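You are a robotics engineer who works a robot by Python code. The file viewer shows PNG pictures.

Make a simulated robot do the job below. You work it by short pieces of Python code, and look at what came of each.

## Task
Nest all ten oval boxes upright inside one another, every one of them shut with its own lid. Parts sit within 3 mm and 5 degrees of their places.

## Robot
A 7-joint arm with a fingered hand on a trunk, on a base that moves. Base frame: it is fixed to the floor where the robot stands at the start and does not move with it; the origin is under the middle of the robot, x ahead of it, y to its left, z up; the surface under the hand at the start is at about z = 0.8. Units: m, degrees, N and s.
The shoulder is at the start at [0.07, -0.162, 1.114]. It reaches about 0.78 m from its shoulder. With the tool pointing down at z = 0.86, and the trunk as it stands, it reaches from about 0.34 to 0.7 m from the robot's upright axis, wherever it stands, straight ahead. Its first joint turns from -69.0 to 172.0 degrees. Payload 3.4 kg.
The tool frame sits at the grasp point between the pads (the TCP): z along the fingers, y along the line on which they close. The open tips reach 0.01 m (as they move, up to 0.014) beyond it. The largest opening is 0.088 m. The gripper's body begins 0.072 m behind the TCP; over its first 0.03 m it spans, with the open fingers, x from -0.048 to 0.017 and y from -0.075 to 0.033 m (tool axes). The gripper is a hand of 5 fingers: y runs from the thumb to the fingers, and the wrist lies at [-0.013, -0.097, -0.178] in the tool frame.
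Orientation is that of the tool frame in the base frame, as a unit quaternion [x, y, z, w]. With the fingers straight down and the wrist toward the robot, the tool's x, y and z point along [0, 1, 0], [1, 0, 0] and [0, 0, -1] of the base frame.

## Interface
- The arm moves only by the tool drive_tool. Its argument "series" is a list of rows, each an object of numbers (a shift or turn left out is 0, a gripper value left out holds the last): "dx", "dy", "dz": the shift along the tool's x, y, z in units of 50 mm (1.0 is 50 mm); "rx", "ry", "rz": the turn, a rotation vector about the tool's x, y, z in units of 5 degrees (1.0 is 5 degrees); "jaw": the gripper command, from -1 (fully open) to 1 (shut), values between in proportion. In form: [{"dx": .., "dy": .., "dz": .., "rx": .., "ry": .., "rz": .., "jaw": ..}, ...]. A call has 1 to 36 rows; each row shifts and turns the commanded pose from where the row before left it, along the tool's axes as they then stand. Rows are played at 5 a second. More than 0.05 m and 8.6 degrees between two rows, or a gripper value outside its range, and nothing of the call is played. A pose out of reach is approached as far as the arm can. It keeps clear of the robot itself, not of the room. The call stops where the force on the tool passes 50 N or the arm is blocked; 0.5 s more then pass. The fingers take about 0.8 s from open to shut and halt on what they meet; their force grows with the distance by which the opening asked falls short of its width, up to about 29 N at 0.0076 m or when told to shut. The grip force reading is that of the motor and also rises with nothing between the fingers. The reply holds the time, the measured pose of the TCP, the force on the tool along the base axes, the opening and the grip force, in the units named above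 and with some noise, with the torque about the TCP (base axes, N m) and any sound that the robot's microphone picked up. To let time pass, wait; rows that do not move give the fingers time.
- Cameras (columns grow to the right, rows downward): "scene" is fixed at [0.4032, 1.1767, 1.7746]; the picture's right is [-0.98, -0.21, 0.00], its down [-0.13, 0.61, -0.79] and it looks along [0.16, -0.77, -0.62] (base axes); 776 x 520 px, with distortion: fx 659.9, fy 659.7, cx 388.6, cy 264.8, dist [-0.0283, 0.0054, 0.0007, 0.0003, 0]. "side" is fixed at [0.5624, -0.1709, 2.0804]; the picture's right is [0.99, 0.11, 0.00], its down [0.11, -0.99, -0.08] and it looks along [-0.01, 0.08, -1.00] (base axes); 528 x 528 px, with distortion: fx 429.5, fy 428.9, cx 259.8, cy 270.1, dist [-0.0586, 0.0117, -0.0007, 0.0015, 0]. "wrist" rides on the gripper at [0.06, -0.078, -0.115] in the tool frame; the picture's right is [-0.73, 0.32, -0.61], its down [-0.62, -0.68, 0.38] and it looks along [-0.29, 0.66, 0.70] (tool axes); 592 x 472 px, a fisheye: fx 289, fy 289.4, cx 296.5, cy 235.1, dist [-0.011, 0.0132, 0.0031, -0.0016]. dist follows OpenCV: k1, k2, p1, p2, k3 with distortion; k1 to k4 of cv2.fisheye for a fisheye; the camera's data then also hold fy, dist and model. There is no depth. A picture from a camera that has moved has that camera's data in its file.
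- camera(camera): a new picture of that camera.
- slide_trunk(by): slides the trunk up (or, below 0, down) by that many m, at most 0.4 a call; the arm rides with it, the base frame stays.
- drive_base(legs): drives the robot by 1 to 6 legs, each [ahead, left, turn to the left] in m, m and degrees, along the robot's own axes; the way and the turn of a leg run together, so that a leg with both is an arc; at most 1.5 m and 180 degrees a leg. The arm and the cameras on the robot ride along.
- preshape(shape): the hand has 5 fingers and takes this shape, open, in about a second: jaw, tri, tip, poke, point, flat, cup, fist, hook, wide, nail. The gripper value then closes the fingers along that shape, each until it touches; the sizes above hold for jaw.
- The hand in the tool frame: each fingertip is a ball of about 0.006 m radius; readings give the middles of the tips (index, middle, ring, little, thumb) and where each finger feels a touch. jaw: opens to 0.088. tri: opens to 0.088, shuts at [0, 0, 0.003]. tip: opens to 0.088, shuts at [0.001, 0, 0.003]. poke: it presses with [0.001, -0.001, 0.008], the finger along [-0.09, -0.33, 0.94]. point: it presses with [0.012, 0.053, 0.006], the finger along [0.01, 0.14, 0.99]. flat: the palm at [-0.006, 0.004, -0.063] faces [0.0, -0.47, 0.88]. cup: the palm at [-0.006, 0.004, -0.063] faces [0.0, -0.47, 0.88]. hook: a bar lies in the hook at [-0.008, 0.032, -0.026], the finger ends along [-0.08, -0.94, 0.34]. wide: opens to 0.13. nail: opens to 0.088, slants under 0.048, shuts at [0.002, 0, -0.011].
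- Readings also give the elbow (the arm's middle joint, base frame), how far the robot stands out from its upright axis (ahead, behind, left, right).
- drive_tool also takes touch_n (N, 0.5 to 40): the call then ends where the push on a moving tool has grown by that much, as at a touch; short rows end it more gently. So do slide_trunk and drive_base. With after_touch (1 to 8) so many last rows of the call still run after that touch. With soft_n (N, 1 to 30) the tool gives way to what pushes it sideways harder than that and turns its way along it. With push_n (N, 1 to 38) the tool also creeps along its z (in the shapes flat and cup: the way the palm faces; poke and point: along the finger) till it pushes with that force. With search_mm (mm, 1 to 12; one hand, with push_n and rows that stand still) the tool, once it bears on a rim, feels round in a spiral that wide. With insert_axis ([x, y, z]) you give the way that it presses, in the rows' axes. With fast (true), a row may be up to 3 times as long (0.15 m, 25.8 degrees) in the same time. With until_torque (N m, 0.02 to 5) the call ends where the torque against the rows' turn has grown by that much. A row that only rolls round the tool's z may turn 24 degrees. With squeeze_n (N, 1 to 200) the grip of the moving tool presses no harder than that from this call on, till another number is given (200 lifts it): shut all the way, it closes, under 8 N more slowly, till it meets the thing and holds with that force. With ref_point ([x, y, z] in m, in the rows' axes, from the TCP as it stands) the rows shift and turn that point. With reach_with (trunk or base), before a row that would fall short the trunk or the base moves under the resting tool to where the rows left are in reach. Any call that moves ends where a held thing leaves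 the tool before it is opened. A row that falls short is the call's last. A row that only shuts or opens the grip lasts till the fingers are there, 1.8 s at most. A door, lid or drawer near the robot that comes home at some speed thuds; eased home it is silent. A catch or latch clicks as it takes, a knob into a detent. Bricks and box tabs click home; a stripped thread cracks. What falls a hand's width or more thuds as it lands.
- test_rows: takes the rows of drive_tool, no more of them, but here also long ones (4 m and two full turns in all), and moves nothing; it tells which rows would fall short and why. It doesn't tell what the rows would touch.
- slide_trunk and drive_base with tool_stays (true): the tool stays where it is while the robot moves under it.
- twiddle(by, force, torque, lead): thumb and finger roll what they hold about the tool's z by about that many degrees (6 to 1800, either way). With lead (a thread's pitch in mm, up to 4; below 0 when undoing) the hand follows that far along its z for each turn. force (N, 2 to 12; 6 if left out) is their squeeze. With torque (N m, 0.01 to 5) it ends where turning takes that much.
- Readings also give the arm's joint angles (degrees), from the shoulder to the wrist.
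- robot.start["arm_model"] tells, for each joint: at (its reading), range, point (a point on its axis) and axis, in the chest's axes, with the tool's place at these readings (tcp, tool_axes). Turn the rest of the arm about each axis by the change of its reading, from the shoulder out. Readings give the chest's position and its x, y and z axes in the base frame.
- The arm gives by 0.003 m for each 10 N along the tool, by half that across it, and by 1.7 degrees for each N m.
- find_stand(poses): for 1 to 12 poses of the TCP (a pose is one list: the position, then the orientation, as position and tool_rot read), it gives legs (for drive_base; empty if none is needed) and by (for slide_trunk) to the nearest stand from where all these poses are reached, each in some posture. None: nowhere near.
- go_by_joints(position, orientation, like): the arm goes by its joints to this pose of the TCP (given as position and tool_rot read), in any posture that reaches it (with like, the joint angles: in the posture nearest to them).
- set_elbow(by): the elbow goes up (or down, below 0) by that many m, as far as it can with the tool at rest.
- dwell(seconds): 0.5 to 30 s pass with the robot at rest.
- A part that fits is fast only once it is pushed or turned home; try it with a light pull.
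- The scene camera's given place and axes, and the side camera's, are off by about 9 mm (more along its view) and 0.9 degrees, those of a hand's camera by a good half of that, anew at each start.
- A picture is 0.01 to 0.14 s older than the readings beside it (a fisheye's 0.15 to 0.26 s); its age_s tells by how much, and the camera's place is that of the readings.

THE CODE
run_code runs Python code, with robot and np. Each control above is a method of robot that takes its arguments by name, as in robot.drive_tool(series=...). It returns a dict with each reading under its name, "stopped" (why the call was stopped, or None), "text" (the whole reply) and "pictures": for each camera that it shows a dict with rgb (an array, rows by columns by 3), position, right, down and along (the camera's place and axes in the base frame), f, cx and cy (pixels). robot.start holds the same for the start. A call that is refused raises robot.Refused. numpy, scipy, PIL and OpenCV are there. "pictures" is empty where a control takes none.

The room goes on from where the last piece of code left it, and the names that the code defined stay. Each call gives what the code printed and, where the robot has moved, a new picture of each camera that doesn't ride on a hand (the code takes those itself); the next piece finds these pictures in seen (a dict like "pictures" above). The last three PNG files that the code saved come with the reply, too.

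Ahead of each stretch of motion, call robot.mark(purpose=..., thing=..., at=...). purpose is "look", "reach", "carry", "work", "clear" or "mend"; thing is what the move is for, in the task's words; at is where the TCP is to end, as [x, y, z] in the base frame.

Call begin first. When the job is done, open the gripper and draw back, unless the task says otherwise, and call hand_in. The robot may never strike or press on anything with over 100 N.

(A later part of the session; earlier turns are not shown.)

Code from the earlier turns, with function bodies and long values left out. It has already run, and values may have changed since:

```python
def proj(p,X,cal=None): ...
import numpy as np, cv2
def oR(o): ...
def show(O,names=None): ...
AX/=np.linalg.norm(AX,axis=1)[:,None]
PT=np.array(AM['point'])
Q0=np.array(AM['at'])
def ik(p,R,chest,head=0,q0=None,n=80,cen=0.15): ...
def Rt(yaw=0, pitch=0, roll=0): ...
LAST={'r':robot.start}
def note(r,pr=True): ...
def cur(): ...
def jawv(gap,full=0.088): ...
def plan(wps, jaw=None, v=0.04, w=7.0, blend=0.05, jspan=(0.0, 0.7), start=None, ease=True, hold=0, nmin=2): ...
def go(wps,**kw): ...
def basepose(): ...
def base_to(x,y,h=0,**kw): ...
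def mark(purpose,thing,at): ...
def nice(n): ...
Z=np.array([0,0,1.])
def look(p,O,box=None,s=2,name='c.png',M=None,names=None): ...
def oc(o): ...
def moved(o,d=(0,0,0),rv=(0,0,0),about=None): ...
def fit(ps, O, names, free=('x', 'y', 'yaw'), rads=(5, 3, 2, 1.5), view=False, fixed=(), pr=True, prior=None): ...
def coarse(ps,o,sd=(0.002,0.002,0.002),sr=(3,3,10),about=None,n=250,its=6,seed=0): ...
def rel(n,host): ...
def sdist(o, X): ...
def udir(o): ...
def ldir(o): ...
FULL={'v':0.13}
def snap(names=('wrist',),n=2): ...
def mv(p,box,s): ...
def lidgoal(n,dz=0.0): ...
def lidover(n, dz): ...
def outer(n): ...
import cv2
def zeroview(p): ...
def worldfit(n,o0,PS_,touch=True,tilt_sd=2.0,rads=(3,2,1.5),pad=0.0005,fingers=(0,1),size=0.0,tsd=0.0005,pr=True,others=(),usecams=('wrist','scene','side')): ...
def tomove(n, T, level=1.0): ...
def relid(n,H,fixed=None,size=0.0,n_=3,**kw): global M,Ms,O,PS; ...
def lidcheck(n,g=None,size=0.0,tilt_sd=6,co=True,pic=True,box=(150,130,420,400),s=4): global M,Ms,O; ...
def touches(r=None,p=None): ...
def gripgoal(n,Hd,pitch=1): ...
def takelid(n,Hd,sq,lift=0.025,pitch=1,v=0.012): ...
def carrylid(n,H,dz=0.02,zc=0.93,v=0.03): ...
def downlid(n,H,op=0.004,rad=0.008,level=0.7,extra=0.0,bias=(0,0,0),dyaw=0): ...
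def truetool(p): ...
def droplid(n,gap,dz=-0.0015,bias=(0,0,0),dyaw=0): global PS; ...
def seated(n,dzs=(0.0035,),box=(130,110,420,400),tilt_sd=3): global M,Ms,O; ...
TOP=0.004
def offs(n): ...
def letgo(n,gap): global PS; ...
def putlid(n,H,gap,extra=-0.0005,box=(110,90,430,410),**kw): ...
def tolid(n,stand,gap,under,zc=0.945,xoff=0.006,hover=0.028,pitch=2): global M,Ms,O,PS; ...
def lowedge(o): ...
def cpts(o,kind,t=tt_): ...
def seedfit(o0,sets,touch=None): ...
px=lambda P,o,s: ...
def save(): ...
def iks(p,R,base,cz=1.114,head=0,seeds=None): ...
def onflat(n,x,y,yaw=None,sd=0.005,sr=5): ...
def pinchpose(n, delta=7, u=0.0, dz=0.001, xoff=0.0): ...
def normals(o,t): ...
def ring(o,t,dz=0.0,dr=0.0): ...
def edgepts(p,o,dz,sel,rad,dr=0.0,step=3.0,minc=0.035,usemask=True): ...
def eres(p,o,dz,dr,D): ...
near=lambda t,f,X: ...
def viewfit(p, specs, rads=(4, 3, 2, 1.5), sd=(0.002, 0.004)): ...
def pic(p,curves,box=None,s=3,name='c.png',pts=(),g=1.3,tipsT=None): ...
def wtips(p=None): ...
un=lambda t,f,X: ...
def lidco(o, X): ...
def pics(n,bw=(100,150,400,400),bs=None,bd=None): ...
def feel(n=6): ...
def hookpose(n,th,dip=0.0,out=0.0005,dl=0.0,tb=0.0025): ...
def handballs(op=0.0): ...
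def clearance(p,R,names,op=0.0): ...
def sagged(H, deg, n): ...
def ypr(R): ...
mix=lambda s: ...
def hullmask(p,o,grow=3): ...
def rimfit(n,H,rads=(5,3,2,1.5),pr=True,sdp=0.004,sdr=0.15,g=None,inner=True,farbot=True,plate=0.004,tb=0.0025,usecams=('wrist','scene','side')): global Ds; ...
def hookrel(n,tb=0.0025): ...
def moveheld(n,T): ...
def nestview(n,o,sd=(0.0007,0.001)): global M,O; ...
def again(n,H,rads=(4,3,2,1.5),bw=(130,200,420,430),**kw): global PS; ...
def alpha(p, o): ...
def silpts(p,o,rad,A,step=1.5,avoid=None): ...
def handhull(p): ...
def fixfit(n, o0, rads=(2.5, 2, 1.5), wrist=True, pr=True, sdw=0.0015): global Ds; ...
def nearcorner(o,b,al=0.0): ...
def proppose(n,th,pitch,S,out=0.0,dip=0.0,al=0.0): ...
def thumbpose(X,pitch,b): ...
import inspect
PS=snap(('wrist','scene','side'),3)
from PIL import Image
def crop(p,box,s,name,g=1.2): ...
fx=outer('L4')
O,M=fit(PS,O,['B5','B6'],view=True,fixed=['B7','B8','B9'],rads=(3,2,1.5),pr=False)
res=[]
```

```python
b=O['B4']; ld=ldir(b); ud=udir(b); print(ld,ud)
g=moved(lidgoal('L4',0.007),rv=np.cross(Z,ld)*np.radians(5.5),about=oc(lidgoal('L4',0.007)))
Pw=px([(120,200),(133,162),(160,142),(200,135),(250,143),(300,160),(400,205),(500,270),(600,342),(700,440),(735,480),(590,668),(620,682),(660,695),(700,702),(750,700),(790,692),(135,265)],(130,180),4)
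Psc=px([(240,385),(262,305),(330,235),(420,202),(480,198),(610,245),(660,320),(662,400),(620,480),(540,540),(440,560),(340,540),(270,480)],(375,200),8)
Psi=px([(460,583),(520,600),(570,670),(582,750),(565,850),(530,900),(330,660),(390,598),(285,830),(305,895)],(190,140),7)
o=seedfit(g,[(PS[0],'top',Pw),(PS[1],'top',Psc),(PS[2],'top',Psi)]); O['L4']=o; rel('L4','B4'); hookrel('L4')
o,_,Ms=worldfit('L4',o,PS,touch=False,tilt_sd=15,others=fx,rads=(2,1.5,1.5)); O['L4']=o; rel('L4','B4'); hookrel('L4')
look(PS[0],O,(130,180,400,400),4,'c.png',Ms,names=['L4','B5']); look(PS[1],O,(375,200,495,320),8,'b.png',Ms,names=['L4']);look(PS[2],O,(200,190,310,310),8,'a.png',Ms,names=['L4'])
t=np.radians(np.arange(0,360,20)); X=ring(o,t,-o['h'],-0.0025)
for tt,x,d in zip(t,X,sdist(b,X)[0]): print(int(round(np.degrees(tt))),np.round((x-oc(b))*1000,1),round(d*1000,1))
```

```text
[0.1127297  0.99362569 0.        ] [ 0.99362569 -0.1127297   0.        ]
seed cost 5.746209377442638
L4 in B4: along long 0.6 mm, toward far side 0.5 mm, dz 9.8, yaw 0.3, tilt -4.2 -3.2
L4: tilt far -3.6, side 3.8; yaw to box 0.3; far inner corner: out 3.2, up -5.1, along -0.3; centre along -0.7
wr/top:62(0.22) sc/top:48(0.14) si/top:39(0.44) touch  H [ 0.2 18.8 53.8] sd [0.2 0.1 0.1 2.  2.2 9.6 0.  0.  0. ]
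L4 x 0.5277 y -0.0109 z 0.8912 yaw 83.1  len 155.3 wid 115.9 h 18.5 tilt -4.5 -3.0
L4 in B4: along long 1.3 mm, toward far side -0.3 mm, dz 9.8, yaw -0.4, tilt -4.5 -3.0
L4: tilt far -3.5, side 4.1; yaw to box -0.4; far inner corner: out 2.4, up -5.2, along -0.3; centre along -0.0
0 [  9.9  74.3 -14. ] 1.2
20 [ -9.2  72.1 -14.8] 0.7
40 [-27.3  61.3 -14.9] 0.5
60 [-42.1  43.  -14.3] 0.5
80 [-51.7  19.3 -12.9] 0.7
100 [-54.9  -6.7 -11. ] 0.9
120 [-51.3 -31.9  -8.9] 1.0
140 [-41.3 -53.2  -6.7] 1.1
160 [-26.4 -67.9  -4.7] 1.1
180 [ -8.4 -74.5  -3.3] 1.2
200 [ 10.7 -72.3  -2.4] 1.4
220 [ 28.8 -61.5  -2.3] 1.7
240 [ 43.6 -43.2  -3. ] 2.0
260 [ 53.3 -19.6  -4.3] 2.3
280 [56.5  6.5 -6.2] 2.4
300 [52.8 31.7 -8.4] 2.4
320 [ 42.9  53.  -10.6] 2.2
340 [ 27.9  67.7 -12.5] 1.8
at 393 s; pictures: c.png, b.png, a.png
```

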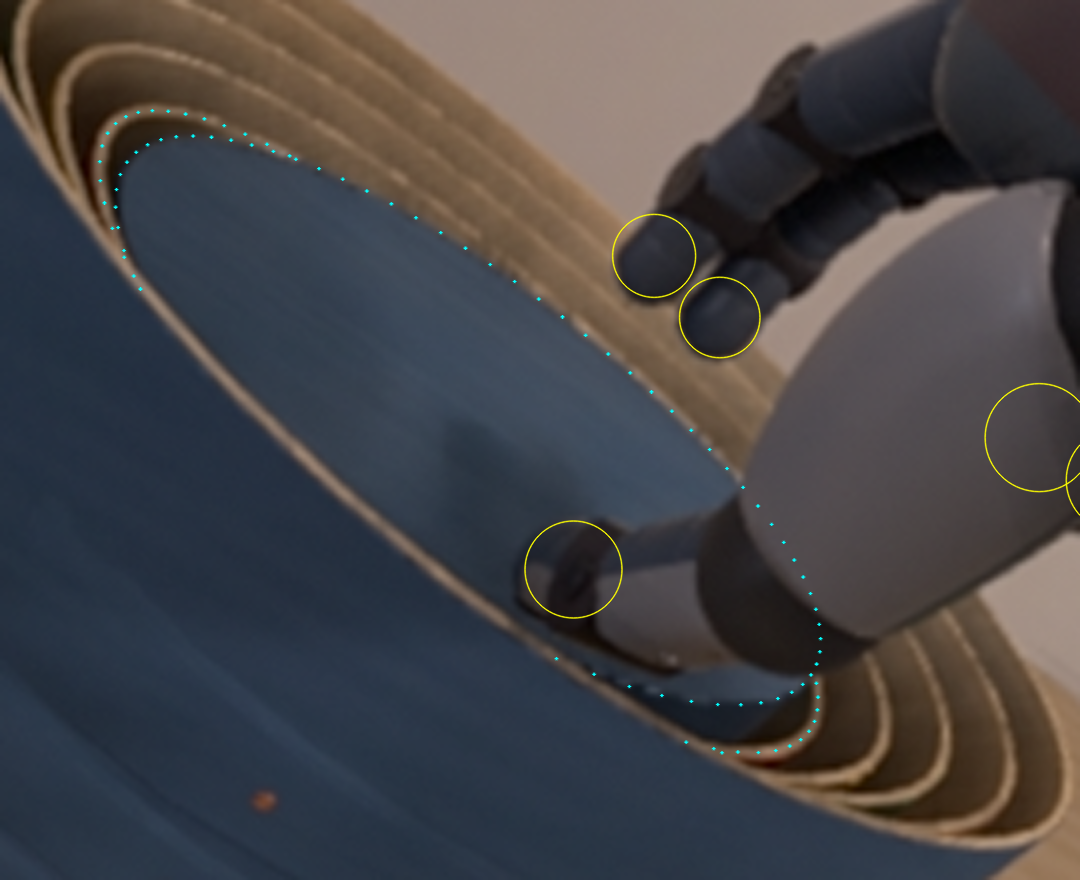

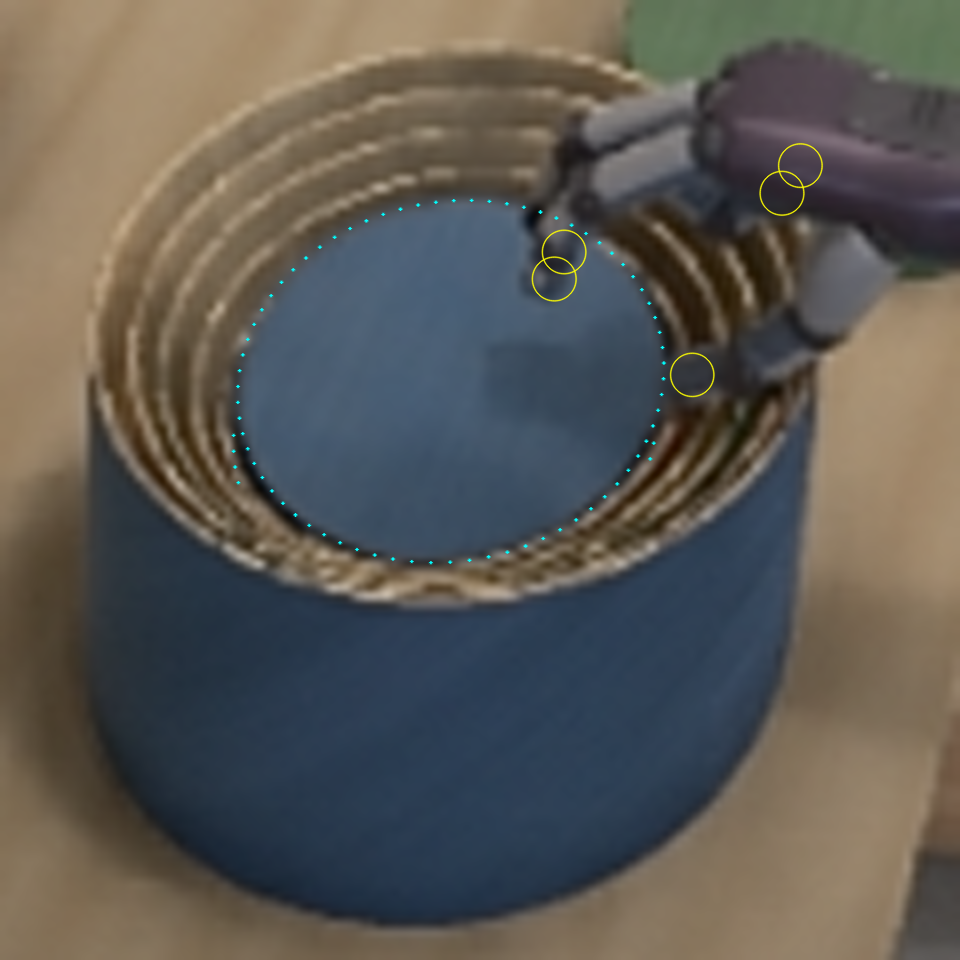

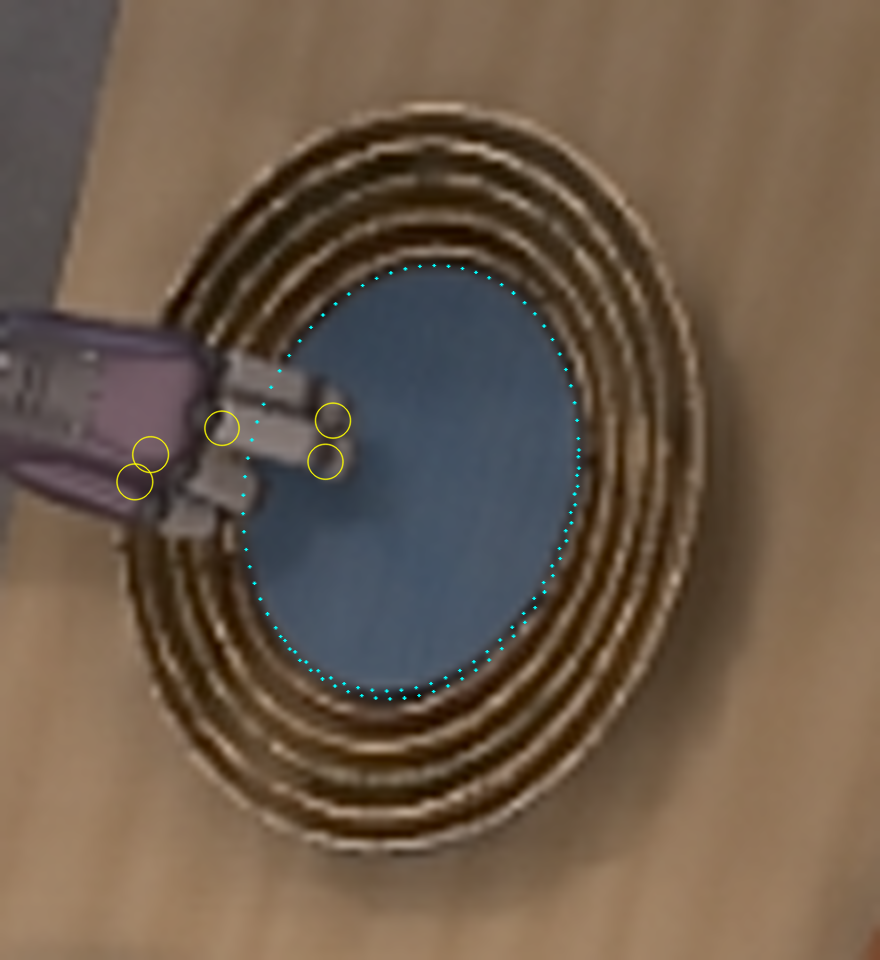

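```python
b=O['B4']; X=oc(b)+np.array([0.012,-0.046,0])
o=O['L4']; nz=oR(o)[:,2]; ztop=o['z']-((X-oc(o))[:2]@nz[:2])/nz[2]; print('top there',ztop,'seated',b['z']+TOP)
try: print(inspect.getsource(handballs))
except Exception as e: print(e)
for pitch in (5,10,15,20,25,30):
    R=Rt(-6,pitch); p=np.r_[X[:2],b['z']+TOP+0.010]
    print(pitch,clearance(p,R,outer('L4'),0.0),robot.test_rows(series=plan([(cur()[0]+[0.01,0,0.015],cur()[1]),(p+[0,0,0.02],R),(p,R)]))['text'][:200])
print(LAST['r']['fingertips'], LAST['r']['opening'])
```

```text
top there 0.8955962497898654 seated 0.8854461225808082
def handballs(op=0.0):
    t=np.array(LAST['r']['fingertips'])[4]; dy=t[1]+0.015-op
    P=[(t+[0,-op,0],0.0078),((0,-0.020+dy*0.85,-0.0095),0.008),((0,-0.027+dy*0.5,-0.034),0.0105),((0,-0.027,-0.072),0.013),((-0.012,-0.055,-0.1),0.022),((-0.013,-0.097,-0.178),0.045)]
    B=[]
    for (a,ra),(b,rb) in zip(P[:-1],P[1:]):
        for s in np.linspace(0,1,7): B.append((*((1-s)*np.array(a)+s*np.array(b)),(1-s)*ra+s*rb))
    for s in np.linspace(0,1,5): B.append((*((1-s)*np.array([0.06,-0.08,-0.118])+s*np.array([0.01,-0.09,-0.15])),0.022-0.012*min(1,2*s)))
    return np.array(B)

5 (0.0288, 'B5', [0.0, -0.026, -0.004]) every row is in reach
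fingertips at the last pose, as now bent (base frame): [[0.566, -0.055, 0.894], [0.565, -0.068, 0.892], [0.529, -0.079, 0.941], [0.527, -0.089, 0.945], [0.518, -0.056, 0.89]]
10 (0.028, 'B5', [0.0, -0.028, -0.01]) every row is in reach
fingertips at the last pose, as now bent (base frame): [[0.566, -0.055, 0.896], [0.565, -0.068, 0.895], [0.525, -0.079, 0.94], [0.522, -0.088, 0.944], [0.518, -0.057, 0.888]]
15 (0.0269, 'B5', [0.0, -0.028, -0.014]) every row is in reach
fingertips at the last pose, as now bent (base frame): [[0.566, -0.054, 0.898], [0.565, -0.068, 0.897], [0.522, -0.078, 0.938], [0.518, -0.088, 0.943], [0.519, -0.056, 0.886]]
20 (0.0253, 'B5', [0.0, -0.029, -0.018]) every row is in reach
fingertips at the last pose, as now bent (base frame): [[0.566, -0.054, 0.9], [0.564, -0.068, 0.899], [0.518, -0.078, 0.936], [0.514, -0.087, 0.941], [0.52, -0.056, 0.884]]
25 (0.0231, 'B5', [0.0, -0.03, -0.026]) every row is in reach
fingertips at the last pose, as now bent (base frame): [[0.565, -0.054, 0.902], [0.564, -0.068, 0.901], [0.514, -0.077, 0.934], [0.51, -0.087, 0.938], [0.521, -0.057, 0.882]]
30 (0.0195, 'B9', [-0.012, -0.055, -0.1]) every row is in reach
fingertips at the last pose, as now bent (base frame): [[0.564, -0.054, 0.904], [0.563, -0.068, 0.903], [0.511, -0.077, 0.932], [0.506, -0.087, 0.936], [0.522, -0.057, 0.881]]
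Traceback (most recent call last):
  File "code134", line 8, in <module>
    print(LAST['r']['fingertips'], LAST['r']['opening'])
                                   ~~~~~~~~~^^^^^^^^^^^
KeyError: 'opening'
at 393 s; pictures: scene, side
```

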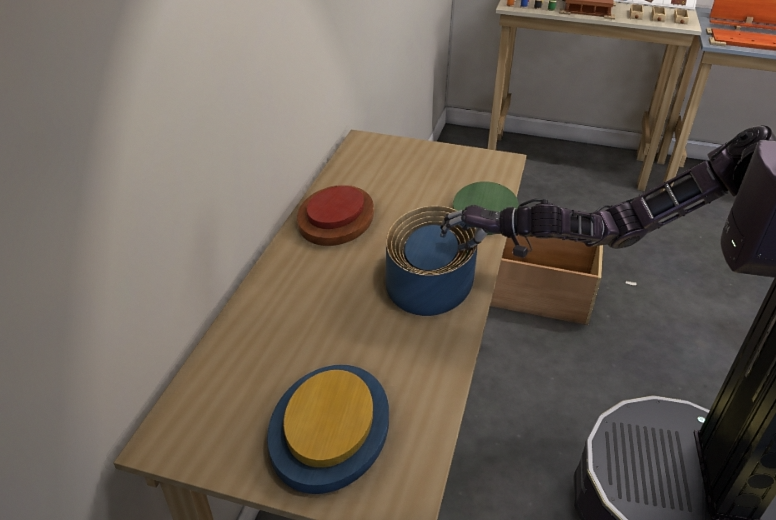

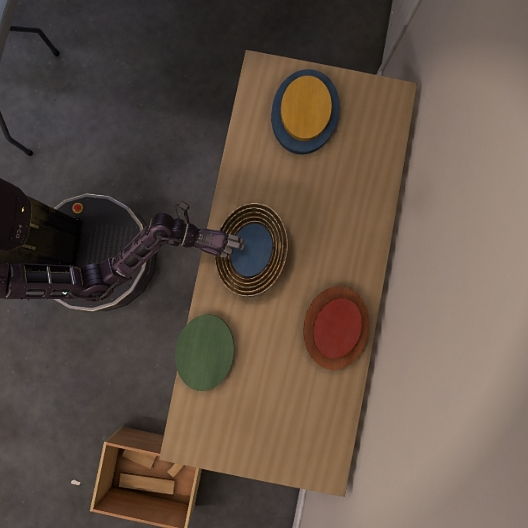

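```python
p,R=cur(); R1=Rt(-6,6); zs=b['z']+TOP
pa=np.r_[X[:2],ztop+0.017]; pe=np.r_[X[:2],zs+0.006]
mark('reach',nice('L4'),pa)
go([(p+[0.012,-0.006,0.008],Rt(-6,32)),(pa+[0,0,0.012],R1),(pa,R1)],v=0.02,w=6,blend=0.015,jaw=jawv(0.010),jspan=(0.2,0.6))
mark('work',nice('L4'),pe)
r=go([(pe,R1)],v=0.004,touch_n=7,hold=2,ease=False)
PS=snap(('wrist','scene','side'),2)
crop(PS[0],None,2,'a.png',1.5); crop(PS[1],(375,200,495,320),8,'b.png')
print(np.round(wtips(),4),zs)
```

```text
t 395.2 pos [0.5425, -0.0589, 0.912] yaw -5.9 pitch 6.0 roll 0.1 F [0.5, -0.3, -0.3] T [-0.02, 0.03, -0.01] gap 0.0105 ff 0.2 
   q [75.2, -4.5, -35.6, 29.5, 13.1, -61.5, 30.6] chest [-0.1963, -0.018, 1.1156] ["joints allow a turn about the tool's z of: [10.0, -30.0]"]
t 397.2 pos [0.5395, -0.0582, 0.8966] yaw -6.0 pitch 6.2 roll 0.2 F [-0.3, -0.2, 2.6] T [0.0, 0.01, -0.01] gap 0.0085 ff 0.0 STOP: stopped in row 8: the force on the tool changed by as much as was asked; the commanded pose now lies on the row's line, as far along as the tool got
   q [75.5, -2.2, -49.1, 29.1, 23.3, -58.3, 35.5] chest [-0.1971, -0.0181, 1.1185] ['mean force: [-1.07, 0.08, 8.73]', 'touch: [-, -, -, -, [0.0026, -0.0132, 0.0097]]', "joints allow a turn about the tool's z of: [10.0, -30.0]", "stopped in row 8: the force on the tool changed by as much as was asked; the commanded pose now lies on the row's line, as far along as the tool got"]
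[[ 0.5527 -0.0525  0.894 ]
 [ 0.5513 -0.0675  0.8954]
 [ 0.5276 -0.0784  0.9429]
 [ 0.5248 -0.0877  0.9481]
 [ 0.5295 -0.0575  0.8927]] 0.8854461225808082
at 397 s; pictures: scene, side, a.png, b.png
```

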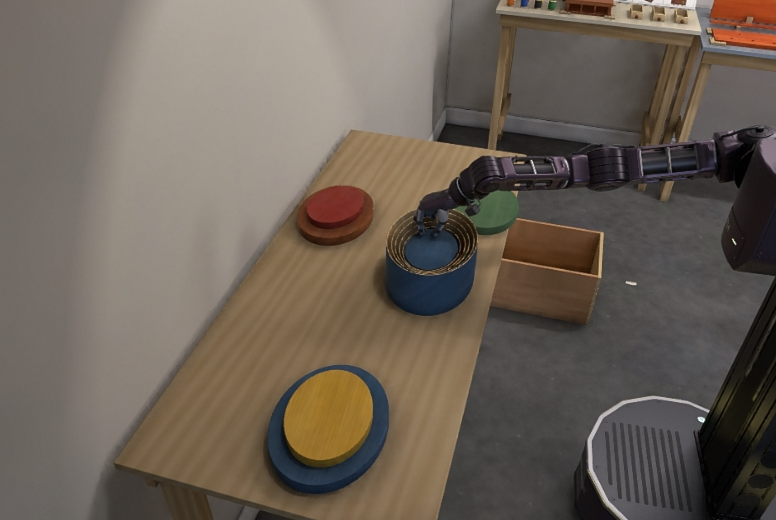

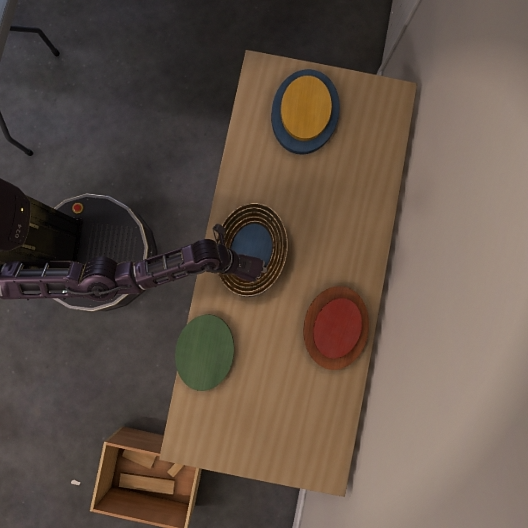

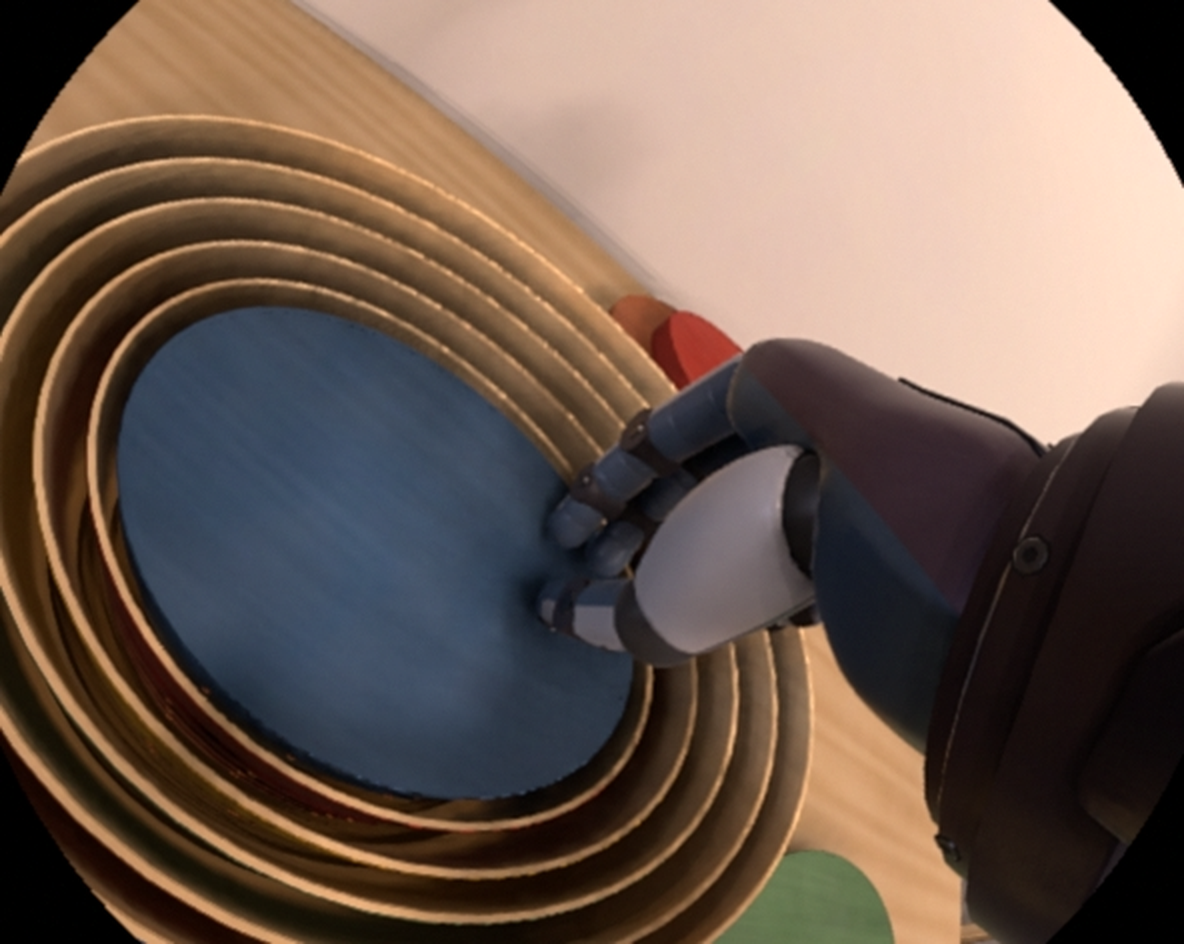

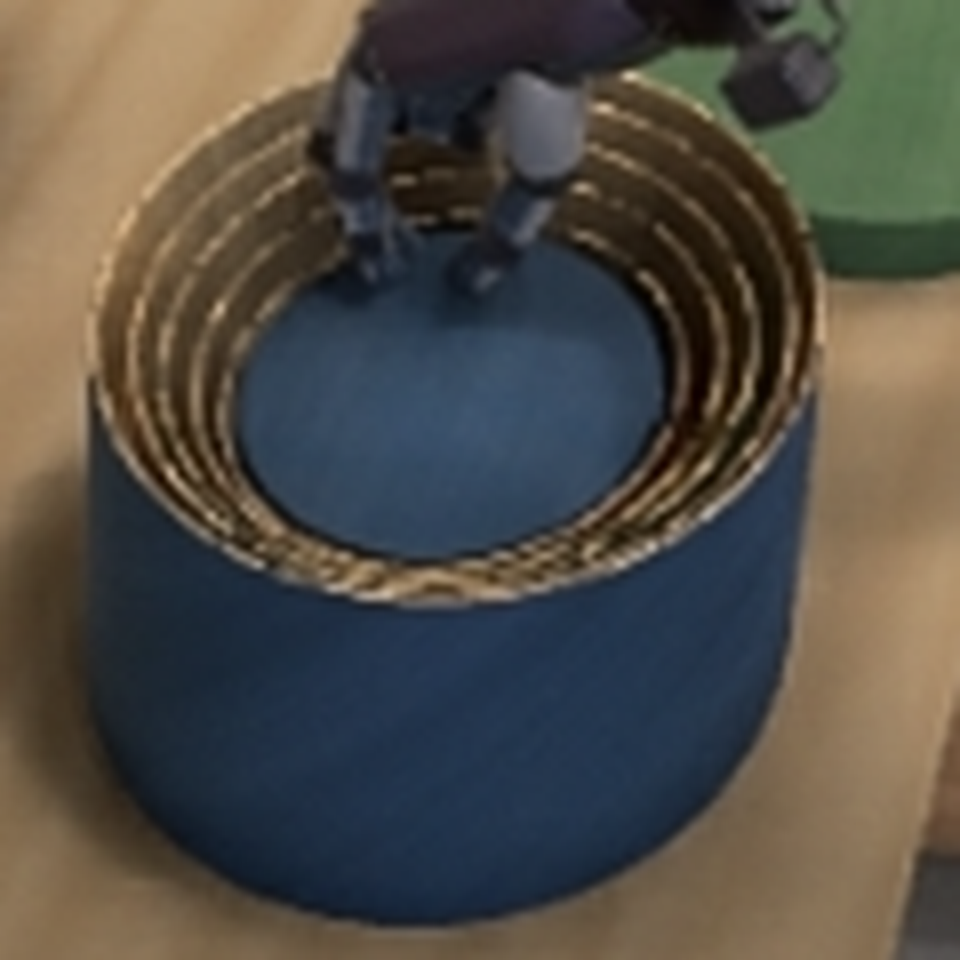

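```python
seated('L4',box=None); save()
for k in range(5,9): rel('B%d'%k,'B%d'%(k+1))
print(touches())
```

```text
B5 in B6: along long 1.1 mm, toward far side 1.0 mm, dz -6.3, yaw -2.5, tilt 0.0 0.0
B6 in B7: along long 0.2 mm, toward far side -0.3 mm, dz -6.8, yaw -2.2, tilt 0.0 0.0
wr/top:107(0.10) wr/bot:13(0.24) sc/top:40(0.11) si/top:48(0.19) touch  H [ 43.4 -18.4  11.6] sd [0.1 0.2 0.1 4.5 1.6 6.4 0.  0.  0. ]
L4 x 0.5285 y -0.0120 z 0.8846 yaw 81.4  len 155.3 wid 115.9 h 18.5 tilt -0.8 0.4
L4 in B4: along long 0.3 mm, toward far side 0.6 mm, dz 3.1, yaw -2.2, tilt -0.8 0.4
L4 in B5: along long -0.2 mm, toward far side 1.6 mm, dz -3.2, yaw 1.5, tilt -0.8 0.4
B5 in B6: along long 1.1 mm, toward far side 1.0 mm, dz -6.3, yaw -2.5, tilt 0.0 0.0
B6 in B7: along long 0.2 mm, toward far side -0.3 mm, dz -6.8, yaw -2.2, tilt 0.0 0.0
B7 in B8: along long 0.4 mm, toward far side 0.6 mm, dz -6.3, yaw -0.8, tilt 0.0 0.0
B8 in B9: along long -0.1 mm, toward far side -1.6 mm, dz -6.3, yaw -0.5, tilt 0.0 0.0
[None, None, None, None, [0.5293, -0.0531, 0.8869]]
at 397 s; pictures: c.png, b.png
```

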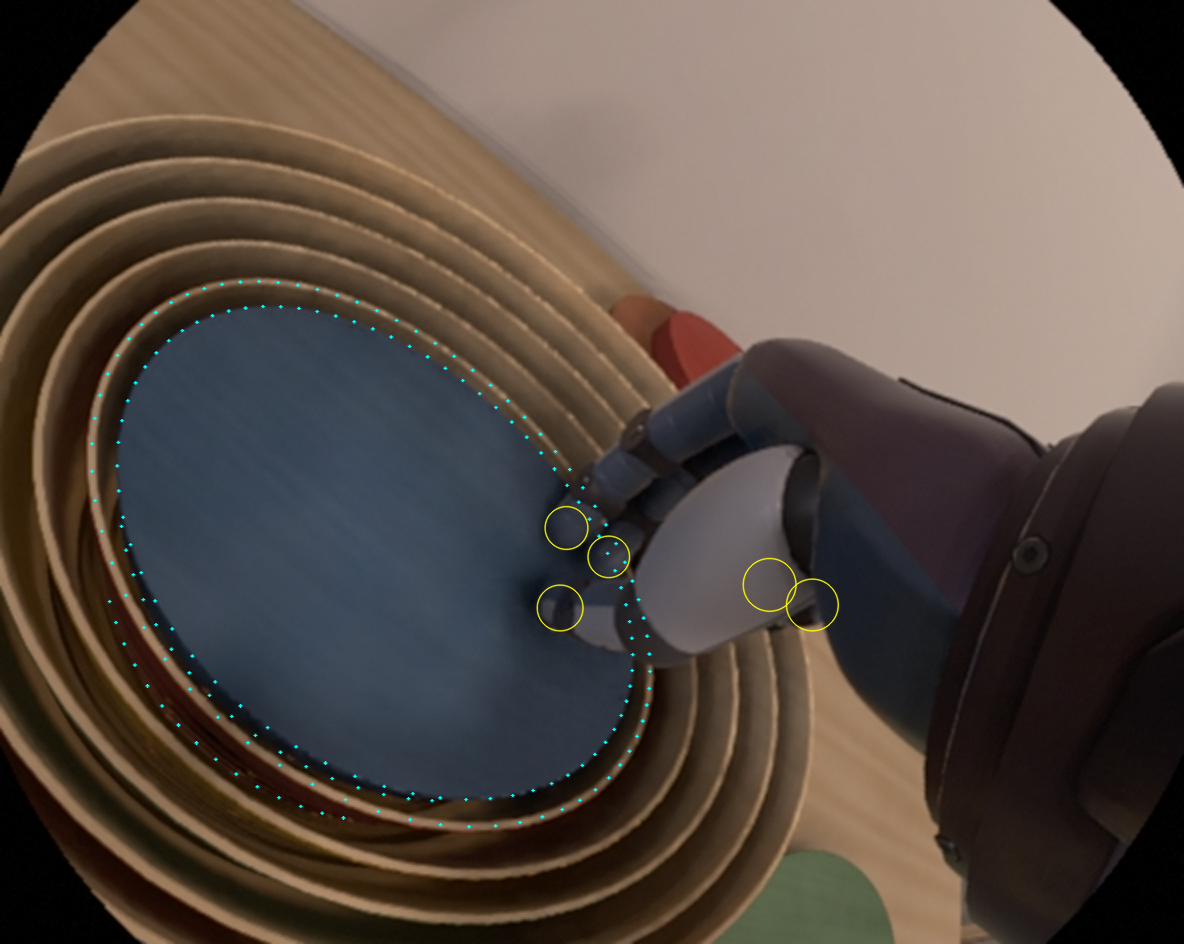

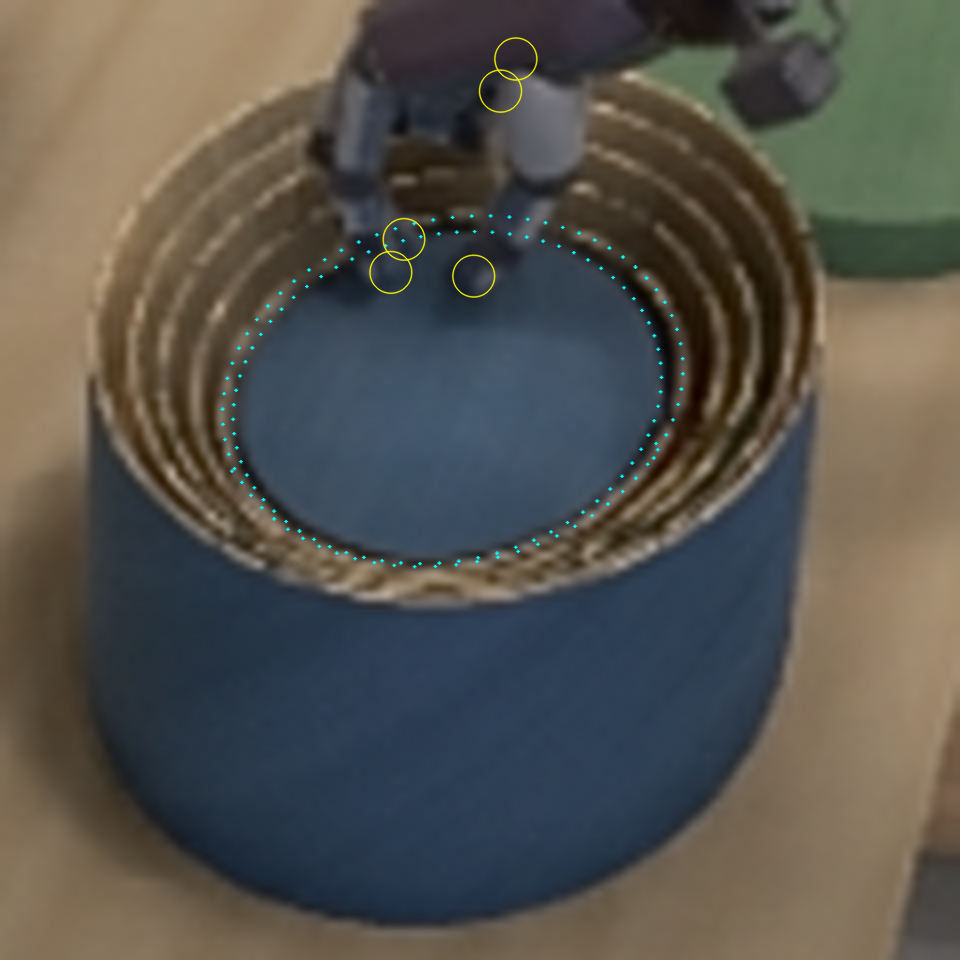

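```python
print(LAST['r']['text'])
def bp_(p,uv,z):
    from scipy.optimize import least_squares as ls
    s=ls(lambda x:proj(p,np.array([[x[0],x[1],z]]))[0]-np.array(uv),[0.7,0.0]); return s.x
for uv in [(420,2),(382,74),(303,492),(295,526)]: print(uv,np.round(bp_(PS[2],uv,0.0),3))
O,M=fit(PS[1:],O,['L5','L8','L7'],rads=(2,1.5),pr=False); show(O,['L5','L8','L7'])
for base in [(0.15,0.05),(0.18,0.05),(0.2,0.05),(0.18,0.0),(0.2,-0.02)]:
    print(base)
    for p_,R_ in [((0.835,-0.19,0.84),Rt(9,-19)),((0.635,-0.26,0.84),Rt(9,-19)),((0.5,-0.29,0.86),Rt(3,-19)),((0.385,-0.32,0.86),Rt(3,-19))]:
        s=sorted(iks(p_,R_,base),key=lambda s:(s[1]>0.002,-s[2]))[0]; print('  ',p_,s)
print(robot.start['arm_model'])
```

```text
time_s: 397.2
position: [0.5395, -0.0582, 0.8966]
tool_rot: [0.742, 0.668, 0.038, 0.039]
wrist_force: [-0.3, -0.2, 2.6]
mean force: [-1.07, 0.08, 8.73]
torque: [0.0, 0.01, -0.01]
finger_gap: 0.0085
finger_force: 0.0
shape: tri
fingertips: [[0.0071, 0.0109, 0.0043], [-0.0079, 0.0112, 0.0029], [-0.021, -0.0059, -0.0468], [-0.0306, -0.0071, -0.0522], [-0.0003, -0.0117, 0.0031]]
touch: [-, -, -, -, [0.0026, -0.0132, 0.0097]]
joint angles: [75.5, -2.2, -49.1, 29.1, 23.3, -58.3, 35.5]
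elbow: [0.1767, -0.145, 1.0584]
joints allow a turn about the tool's z of: [10.0, -30.0]
trunk travel left (down, up): [-0.605, 0.335]
robot x, y, heading: [-0.1986, -0.0196, 0.0]
stands out: [0.778, 0.261, 0.261, 0.261]
chest position: [-0.1971, -0.0181, 1.1185]
chest axes: [[1.0, 0.0017, -0.0008], [-0.0017, 1.0, 0.0008], [0.0008, -0.0008, 1.0]]
stopped in row 8: the force on the tool changed by as much as was asked; the commanded pose now lies on the row's line, as far along as the tool got
(420, 2) [1.238 1.526]
(382, 74) [1.067 1.09 ]
(303, 492) [ 0.883 -1.028]
(295, 526) [ 0.863 -1.192]
L5 x 0.8014 y -0.2044 z 0.8438 yaw 76.1  len 178.2 wid 133.9 h 19.0 tilt 0.0 0.0
L8 x 0.8019 y -0.2043 z 0.8231 yaw 85.2  len 247.6 wid 190.1 h 23.4 tilt 0.0 0.0
L7 x 0.4249 y -0.3208 z 0.8213 yaw 86.6  len 225.3 wid 172.0 h 21.5 tilt 0.0 0.0
(0.15, 0.05)
   (0.835, -0.19, 0.84) (array([  0.,  15., -44.,  23.,   4.,  30.,  12.]), 0.7117, 21)
   (0.635, -0.26, 0.84) (array([ -4.,  14., -41.,  23.,   4.,  37.,  10.]), 0.6471, 21)
   (0.5, -0.29, 0.86) (array([-17.,   7., -37.,  24.,  10.,  35.,  11.]), 0.4971, 22)
   (0.385, -0.32, 0.86) (array([ -41.,  -11.,    8.,   23.,  147.,  -28., -149.]), 0.3296, 12)
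(0.18, 0.05)
   (0.835, -0.19, 0.84) (array([ -0.,  15., -44.,  23.,   4.,  30.,  11.]), 0.7003, 21)
   (0.635, -0.26, 0.84) (array([ -4.,  14., -40.,  23.,   4.,  38.,  10.]), 0.639, 21)
   (0.5, -0.29, 0.86) (array([-24.,   4., -37.,  25.,  12.,  33.,  12.]), 0.4403, 23)
   (0.385, -0.32, 0.86) (array([ -37.,   -6.,    2.,   16.,  155.,  -31., -156.]), 0.3493, 9)
(0.2, 0.05)
   (0.835, -0.19, 0.84) (array([ -1.,  15., -43.,  23.,   4.,  31.,  11.]), 0.6931, 21)
   (0.635, -0.26, 0.84) (array([ -5.,  13., -40.,  23.,   4.,  38.,   9.]), 0.6271, 21)
   (0.5, -0.29, 0.86) (array([-31.,   2., -37.,  25.,  14.,  29.,  14.]), 0.3773, 23)
   (0.385, -0.32, 0.86) (array([   7.,   20.,  -90.,   24., -116.,  -53.,  164.]), 0.6361, 8)
(0.18, 0.0)
   (0.835, -0.19, 0.84) (array([ -1.,  15., -42.,  23.,   5.,  29.,   8.]), 0.6972, 21)
   (0.635, -0.26, 0.84) (array([ -4.,  13., -39.,  23.,   4.,  37.,   7.]), 0.6389, 21)
   (0.5, -0.29, 0.86) (array([-18.,   7., -34.,  24.,  11.,  35.,   7.]), 0.5045, 22)
   (0.385, -0.32, 0.86) (array([ -10.,   25.,  -97.,   21., -108.,  -44.,  162.]), 0.5736, 10)
(0.2, -0.02)
   (0.835, -0.19, 0.84) (array([ -1.,  14., -41.,  23.,   5.,  29.,   7.]), 0.6886, 21)
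   (0.635, -0.26, 0.84) (array([ -5.,  13., -38.,  23.,   4.,  37.,   5.]), 0.6336, 21)
   (0.5, -0.29, 0.86) (array([-20.,   6., -33.,  24.,  12.,  35.,   5.]), 0.4959, 22)
   (0.385, -0.32, 0.86) (array([ -11.,   23.,  -98.,   16., -103.,  -46.,  162.]), 0.5625, 10)
{'at': [128.17, 18.34, -100.89, 125.68, 84.68, -80.79, 107.75], 'range': [[-66.0, 170.0], [-23.0, 147.0], [-147.0, 147.0], [2.0, 144.0], [-164.0, 164.0], [-81.0, 81.0], [-172.0, 172.0]], 'point': [[0.0693, -0.094, 0.0001], [0.0693, -0.1606, 0.0002], [0.1384, -0.1897, 0.0546], [0.31, -0.2311, 0.1828], [0.3213, -0.1443, 0.1713], [0.2959, 0.0227, 0.1165], [0.3291, 0.0227, 0.0726]], 'axis': [[0.0, -1.0, 0.001], [0.6184, -0.0007, -0.7858], [0.7459, -0.3141, 0.5873], [-0.5605, 0.1802, 0.8083], [-0.1429, 0.9403, -0.3087], [0.7602, 0.3041, 0.5742], [0.6027, -0.0001, -0.7979]], 'slides': [False, False, False, False, False, False, False], 'tcp': [0.393, 0.0353, -0.0612], 'tool_axes': [[0.0007, 1.0, 0.0004], [1.0, -0.0007, 0.0011], [0.0011, 0.0004, -1.0]]}
at 397 s; pictures: none, as the robot has not moved
```

```python
print(iks(*cur(),(-0.197,-0.018)))
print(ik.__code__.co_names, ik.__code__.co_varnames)
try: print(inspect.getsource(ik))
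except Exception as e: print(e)
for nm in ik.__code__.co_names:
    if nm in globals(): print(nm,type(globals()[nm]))
print(iks((0.835,-0.19,0.84),Rt(9,-19),(0.18,0.05)))
```

```text
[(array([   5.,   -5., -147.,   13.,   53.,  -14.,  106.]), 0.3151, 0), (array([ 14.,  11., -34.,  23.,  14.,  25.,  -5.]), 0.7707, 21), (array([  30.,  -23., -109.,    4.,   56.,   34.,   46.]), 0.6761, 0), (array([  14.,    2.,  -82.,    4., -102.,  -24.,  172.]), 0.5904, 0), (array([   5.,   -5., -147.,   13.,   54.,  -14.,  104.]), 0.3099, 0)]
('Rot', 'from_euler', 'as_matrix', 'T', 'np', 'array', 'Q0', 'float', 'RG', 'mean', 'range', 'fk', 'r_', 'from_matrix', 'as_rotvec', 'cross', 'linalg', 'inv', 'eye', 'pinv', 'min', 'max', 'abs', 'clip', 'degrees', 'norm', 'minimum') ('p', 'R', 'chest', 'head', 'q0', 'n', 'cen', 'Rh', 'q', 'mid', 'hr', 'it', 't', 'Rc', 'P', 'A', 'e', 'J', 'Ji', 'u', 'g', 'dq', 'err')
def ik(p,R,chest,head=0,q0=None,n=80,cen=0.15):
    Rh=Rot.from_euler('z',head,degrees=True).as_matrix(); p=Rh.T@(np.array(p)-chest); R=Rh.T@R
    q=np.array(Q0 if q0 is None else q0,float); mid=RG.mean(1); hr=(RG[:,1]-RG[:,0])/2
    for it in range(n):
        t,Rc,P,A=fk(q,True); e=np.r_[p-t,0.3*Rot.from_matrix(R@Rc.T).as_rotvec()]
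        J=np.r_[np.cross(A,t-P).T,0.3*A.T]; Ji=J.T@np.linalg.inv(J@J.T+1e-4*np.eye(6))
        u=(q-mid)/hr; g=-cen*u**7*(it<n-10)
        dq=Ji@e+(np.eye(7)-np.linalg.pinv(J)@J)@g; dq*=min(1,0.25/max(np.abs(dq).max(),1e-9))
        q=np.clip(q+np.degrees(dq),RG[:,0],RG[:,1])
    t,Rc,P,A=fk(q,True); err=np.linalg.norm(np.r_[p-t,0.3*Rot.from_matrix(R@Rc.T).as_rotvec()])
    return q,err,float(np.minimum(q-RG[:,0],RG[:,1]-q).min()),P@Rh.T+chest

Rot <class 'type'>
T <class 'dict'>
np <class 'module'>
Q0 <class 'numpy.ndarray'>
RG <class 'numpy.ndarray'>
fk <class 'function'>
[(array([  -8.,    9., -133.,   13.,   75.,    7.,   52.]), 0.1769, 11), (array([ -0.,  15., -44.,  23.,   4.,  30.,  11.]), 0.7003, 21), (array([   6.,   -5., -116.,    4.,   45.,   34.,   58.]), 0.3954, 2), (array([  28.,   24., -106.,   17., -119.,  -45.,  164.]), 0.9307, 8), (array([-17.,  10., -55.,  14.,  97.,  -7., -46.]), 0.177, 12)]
at 397 s; pictures: none, as the robot has not moved
```

```python
AM=robot.start['arm_model']; T0_AM=np.array(AM['tcp']); R0_AM=np.array(AM['tool_axes']).T
def fk(q,full=False):
    R=np.eye(3); t=np.zeros(3); P=[];A=[]
    for i in range(7):
        P.append(R@PT[i]+t); A.append(R@AX[i])
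        Ri=cv2.Rodrigues(AX[i]*np.radians(q[i]-Q0[i]))[0]
        t=t+R@(PT[i]-Ri@PT[i]); R=R@Ri
    return (R@T0_AM+t,R@R0_AM,np.array(P),np.array(A)) if full else (R@T0_AM+t,R@R0_AM)
t_,R_=fk([75.5,-2.2,-49.1,29.1,23.3,-58.3,35.5]); print(t_+[-0.1971,-0.0181,1.1185],ypr(R_))
def best(p_,R_,base,cz=1.114):
    return sorted(iks(p_,R_,base,cz,seeds=[[75,-2,-49,29,23,-58,35],[40,20,-40,80,0,0,0],[30,30,-60,90,60,30,0],[90,20,-80,100,60,-60,80]]),key=lambda s:(round(max(s[1],0.002),3),-s[2]))[0]
for base in [(0.12,0.05),(0.15,0.05),(0.18,0.05),(0.15,0.0),(0.15,0.12)]:
    print(base)
    for p_,R_ in [((0.835,-0.19,0.84),Rt(9,-19)),((0.635,-0.26,0.84),Rt(9,-19)),((0.5,-0.29,0.86),Rt(3,-19)),((0.385,-0.32,0.86),Rt(3,-19))]:
        print('  ',p_,best(p_,R_,base))
print('pinch')
for base in [(-0.2,-0.02),(-0.25,-0.02),(-0.15,-0.02),(-0.2,0.08),(-0.2,-0.12)]:
    for pitch in (90,100,110): print(base,pitch,best((0.325,-0.32,0.835),Rt(-5,pitch),base))
```

```text
[ 0.53957095 -0.05844129  0.89869234] tool z: heading -6, dip 84; x-axis rise 0
(0.12, 0.05)
   (0.835, -0.19, 0.84) (array([ 77.,  14., -44.,  17.,  47., -70., -12.]), 0.0529, 11)
   (0.635, -0.26, 0.84) (array([ 84.,  61., -96.,  87.,  81., -61.,  20.]), 0.0, 20)
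   (0.5, -0.29, 0.86) (array([ 76.,  87., -87., 118.,  74., -65.,  32.]), 0.0, 16)
   (0.385, -0.32, 0.86) (array([ 20., 117., -56., 133.,  75., -33.,  34.]), 0.0, 11)
(0.15, 0.05)
   (0.835, -0.19, 0.84) (array([ 80.,  13., -60.,  10.,  65., -67., -15.]), 0.022, 8)
   (0.635, -0.26, 0.84) (array([ 83.,  66., -95.,  96.,  79., -62.,  24.]), 0.0, 19)
   (0.5, -0.29, 0.86) (array([ 18.,  94., -33., 124.,  74., -61.,  34.]), 0.0, 20)
   (0.385, -0.32, 0.86) (array([ 21., 122., -63., 137.,  70., -27.,  36.]), 0.0, 7)
(0.18, 0.05)
   (0.835, -0.19, 0.84) (array([ 82.,  22., -90.,  27.,  91., -64.,  -5.]), 0.0, 17)
   (0.635, -0.26, 0.84) (array([ 82.,  71., -94., 104.,  76., -62.,  27.]), 0.0, 19)
   (0.5, -0.29, 0.86) (array([ 14., 103., -37., 130.,  74., -50.,  39.]), 0.0, 14)
   (0.385, -0.32, 0.86) (array([ 20., 127., -69., 140.,  63., -21.,  39.]), 0.0, 4)
(0.15, 0.0)
   (0.835, -0.19, 0.84) (array([ 77.,   9., -42.,  16.,  44., -71.,  -8.]), 0.0182, 10)
   (0.635, -0.26, 0.84) (array([ 85.,  62., -99., 101.,  75., -63.,  34.]), 0.0, 18)
   (0.5, -0.29, 0.86) (array([ 77.,  86., -89., 131.,  68., -68.,  46.]), 0.0, 13)
   (0.385, -0.32, 0.86) (array([-60.,  60.,  55., 144.,  67., -81.,  27.]), 0.0153, 0)
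(0.15, 0.12)
   (0.835, -0.19, 0.84) (array([ 79.,  18., -46.,   9.,  54., -68., -23.]), 0.0366, 7)
   (0.635, -0.26, 0.84) (array([ 80.,  70., -92.,  86.,  85., -61.,   8.]), 0.0, 20)
   (0.5, -0.29, 0.86) (array([ 15., 102., -36., 113.,  87., -49.,  17.]), 0.0, 31)
   (0.385, -0.32, 0.86) (array([ 26., 122., -69., 122.,  99., -26.,   0.]), 0.0, 22)
pinch
(-0.2, -0.02) 90 (array([ 1., 16.,  5., 75., 13., 49.,  5.]), 0.0, 32)
(-0.2, -0.02) 100 (array([ 8., 14.,  6., 61.,  8., 67.,  8.]), 0.0, 14)
(-0.2, -0.02) 110 (array([18., 12., 11., 40.,  1., 81., 12.]), 0.0406, 0)
(-0.25, -0.02) 90 (array([11., 16.,  2., 63., 12., 52.,  5.]), 0.0, 29)
(-0.25, -0.02) 100 (array([20., 14.,  4., 43.,  6., 72.,  9.]), 0.0, 9)
(-0.25, -0.02) 110 (array([28., 14., -1., 24., 11., 81.,  8.]), 0.0701, 0)
(-0.15, -0.02) 90 (array([-9., 16.,  8., 85., 13., 49.,  5.]), 0.0, 32)
(-0.15, -0.02) 100 (array([-3., 14.,  8., 72.,  9., 65.,  8.]), 0.0, 16)
(-0.15, -0.02) 110 (array([ 6., 10., 14., 57.,  2., 81., 13.]), 0.0067, 0)
(-0.2, 0.08) 90 (array([ 6., 27.,  7., 60., 14., 57., 17.]), 0.0, 24)
(-0.2, 0.08) 100 (array([16., 23., 11., 39.,  5., 77., 21.]), 0.0, 4)
(-0.2, 0.08) 110 (array([24., 22., 11., 24.,  6., 81., 21.]), 0.0859, 0)
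(-0.2, -0.12) 90 (array([-1.,  7., -1., 82., 13., 46., -7.]), 0.0, 30)
(-0.2, -0.12) 100 (array([ 5.,  6., -2., 69., 10., 64., -5.]), 0.0, 17)
(-0.2, -0.12) 110 (array([13.,  3.,  3., 51.,  3., 81., -0.]), 0.0083, 0)
at 397 s; pictures: none, as the robot has not moved
```

```python
p,R=cur(); stand=np.array([0.195,0.05]); bp,_=basepose(); Rp=Rt(9,-19)
pre=np.r_[np.array([0.805,-0.19])+bp-stand,0.915]
wp=[(np.r_[p[:2]+[-0.004,-0.004],0.945],Rt(-6,6)),(np.r_[(p[:2]+pre[:2])/2,0.95],Rt(2,-7)),(pre,Rp)]
t=robot.test_rows(series=plan(wp))['text']; print(t)
if t.startswith('every row is in reach'):
    mark('clear',nice('L4'),wp[0][0])
    mark('reach',nice('L8'),[0.835,-0.19,0.84])
    go(wp,v=[0.02,0.04,0.04],blend=0.03,jaw=-1,jspan=(0.4,0.9))
    note(robot.preshape(shape='wide')); FULL['v']=0.13
    base_to(*stand)
    print(np.round(np.array(LAST['r']['fingertips']),4))
    PS=snap(('wrist','scene','side'),2); crop(PS[0],None,2,'a.png',1.4)
```

```text
every row is in reach
fingertips at the last pose, as now bent (base frame): [[0.422, -0.251, 0.907], [0.424, -0.264, 0.908], [0.426, -0.278, 0.96], [0.429, -0.288, 0.965], [0.402, -0.261, 0.915]]
t 399.7 pos [0.4128, -0.2594, 0.913] yaw 9.1 pitch -19.1 roll 0.0 F [0.7, -0.1, -1.0] T [-0.01, -0.02, -0.03] gap 0.0825 ff 0.0 
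   q [84.1, 38.7, -78.5, 62.4, 77.8, -77.3, 14.2] chest [-0.197, -0.0205, 1.1173] ["joints allow a turn about the tool's z of: [70.0, -30.0]"]
t 400.6 pos [0.4127, -0.2596, 0.9127] yaw 9.0 pitch -19.1 roll 0.0 F [0.5, -0.5, 0.0] T [0.03, -0.03, 0.0] gap 0.1287 ff 0.0 
   q [84.0, 38.7, -78.5, 62.4, 77.8, -77.3, 14.3] chest [-0.1969, -0.0206, 1.1173] 
t 403.2 pos [0.8037, -0.1891, 0.9145] yaw 9.1 pitch -18.9 roll -0.1 F [0.4, 0.4, 0.5] T [0.02, 0.02, 0.0] gap 0.1296 ff 0.0 
   q [84.1, 38.9, -78.4, 62.7, 77.8, -77.4, 14.3] chest [0.1938, 0.0498, 1.1175] 
[[ 0.0049  0.0713 -0.0125]
 [-0.0095  0.0714 -0.0112]
 [-0.0231  0.0697 -0.0137]
 [-0.0387  0.0651 -0.0321]
 [-0.0001 -0.0705 -0.0126]]
at 403 s; pictures: scene, side, a.png
```

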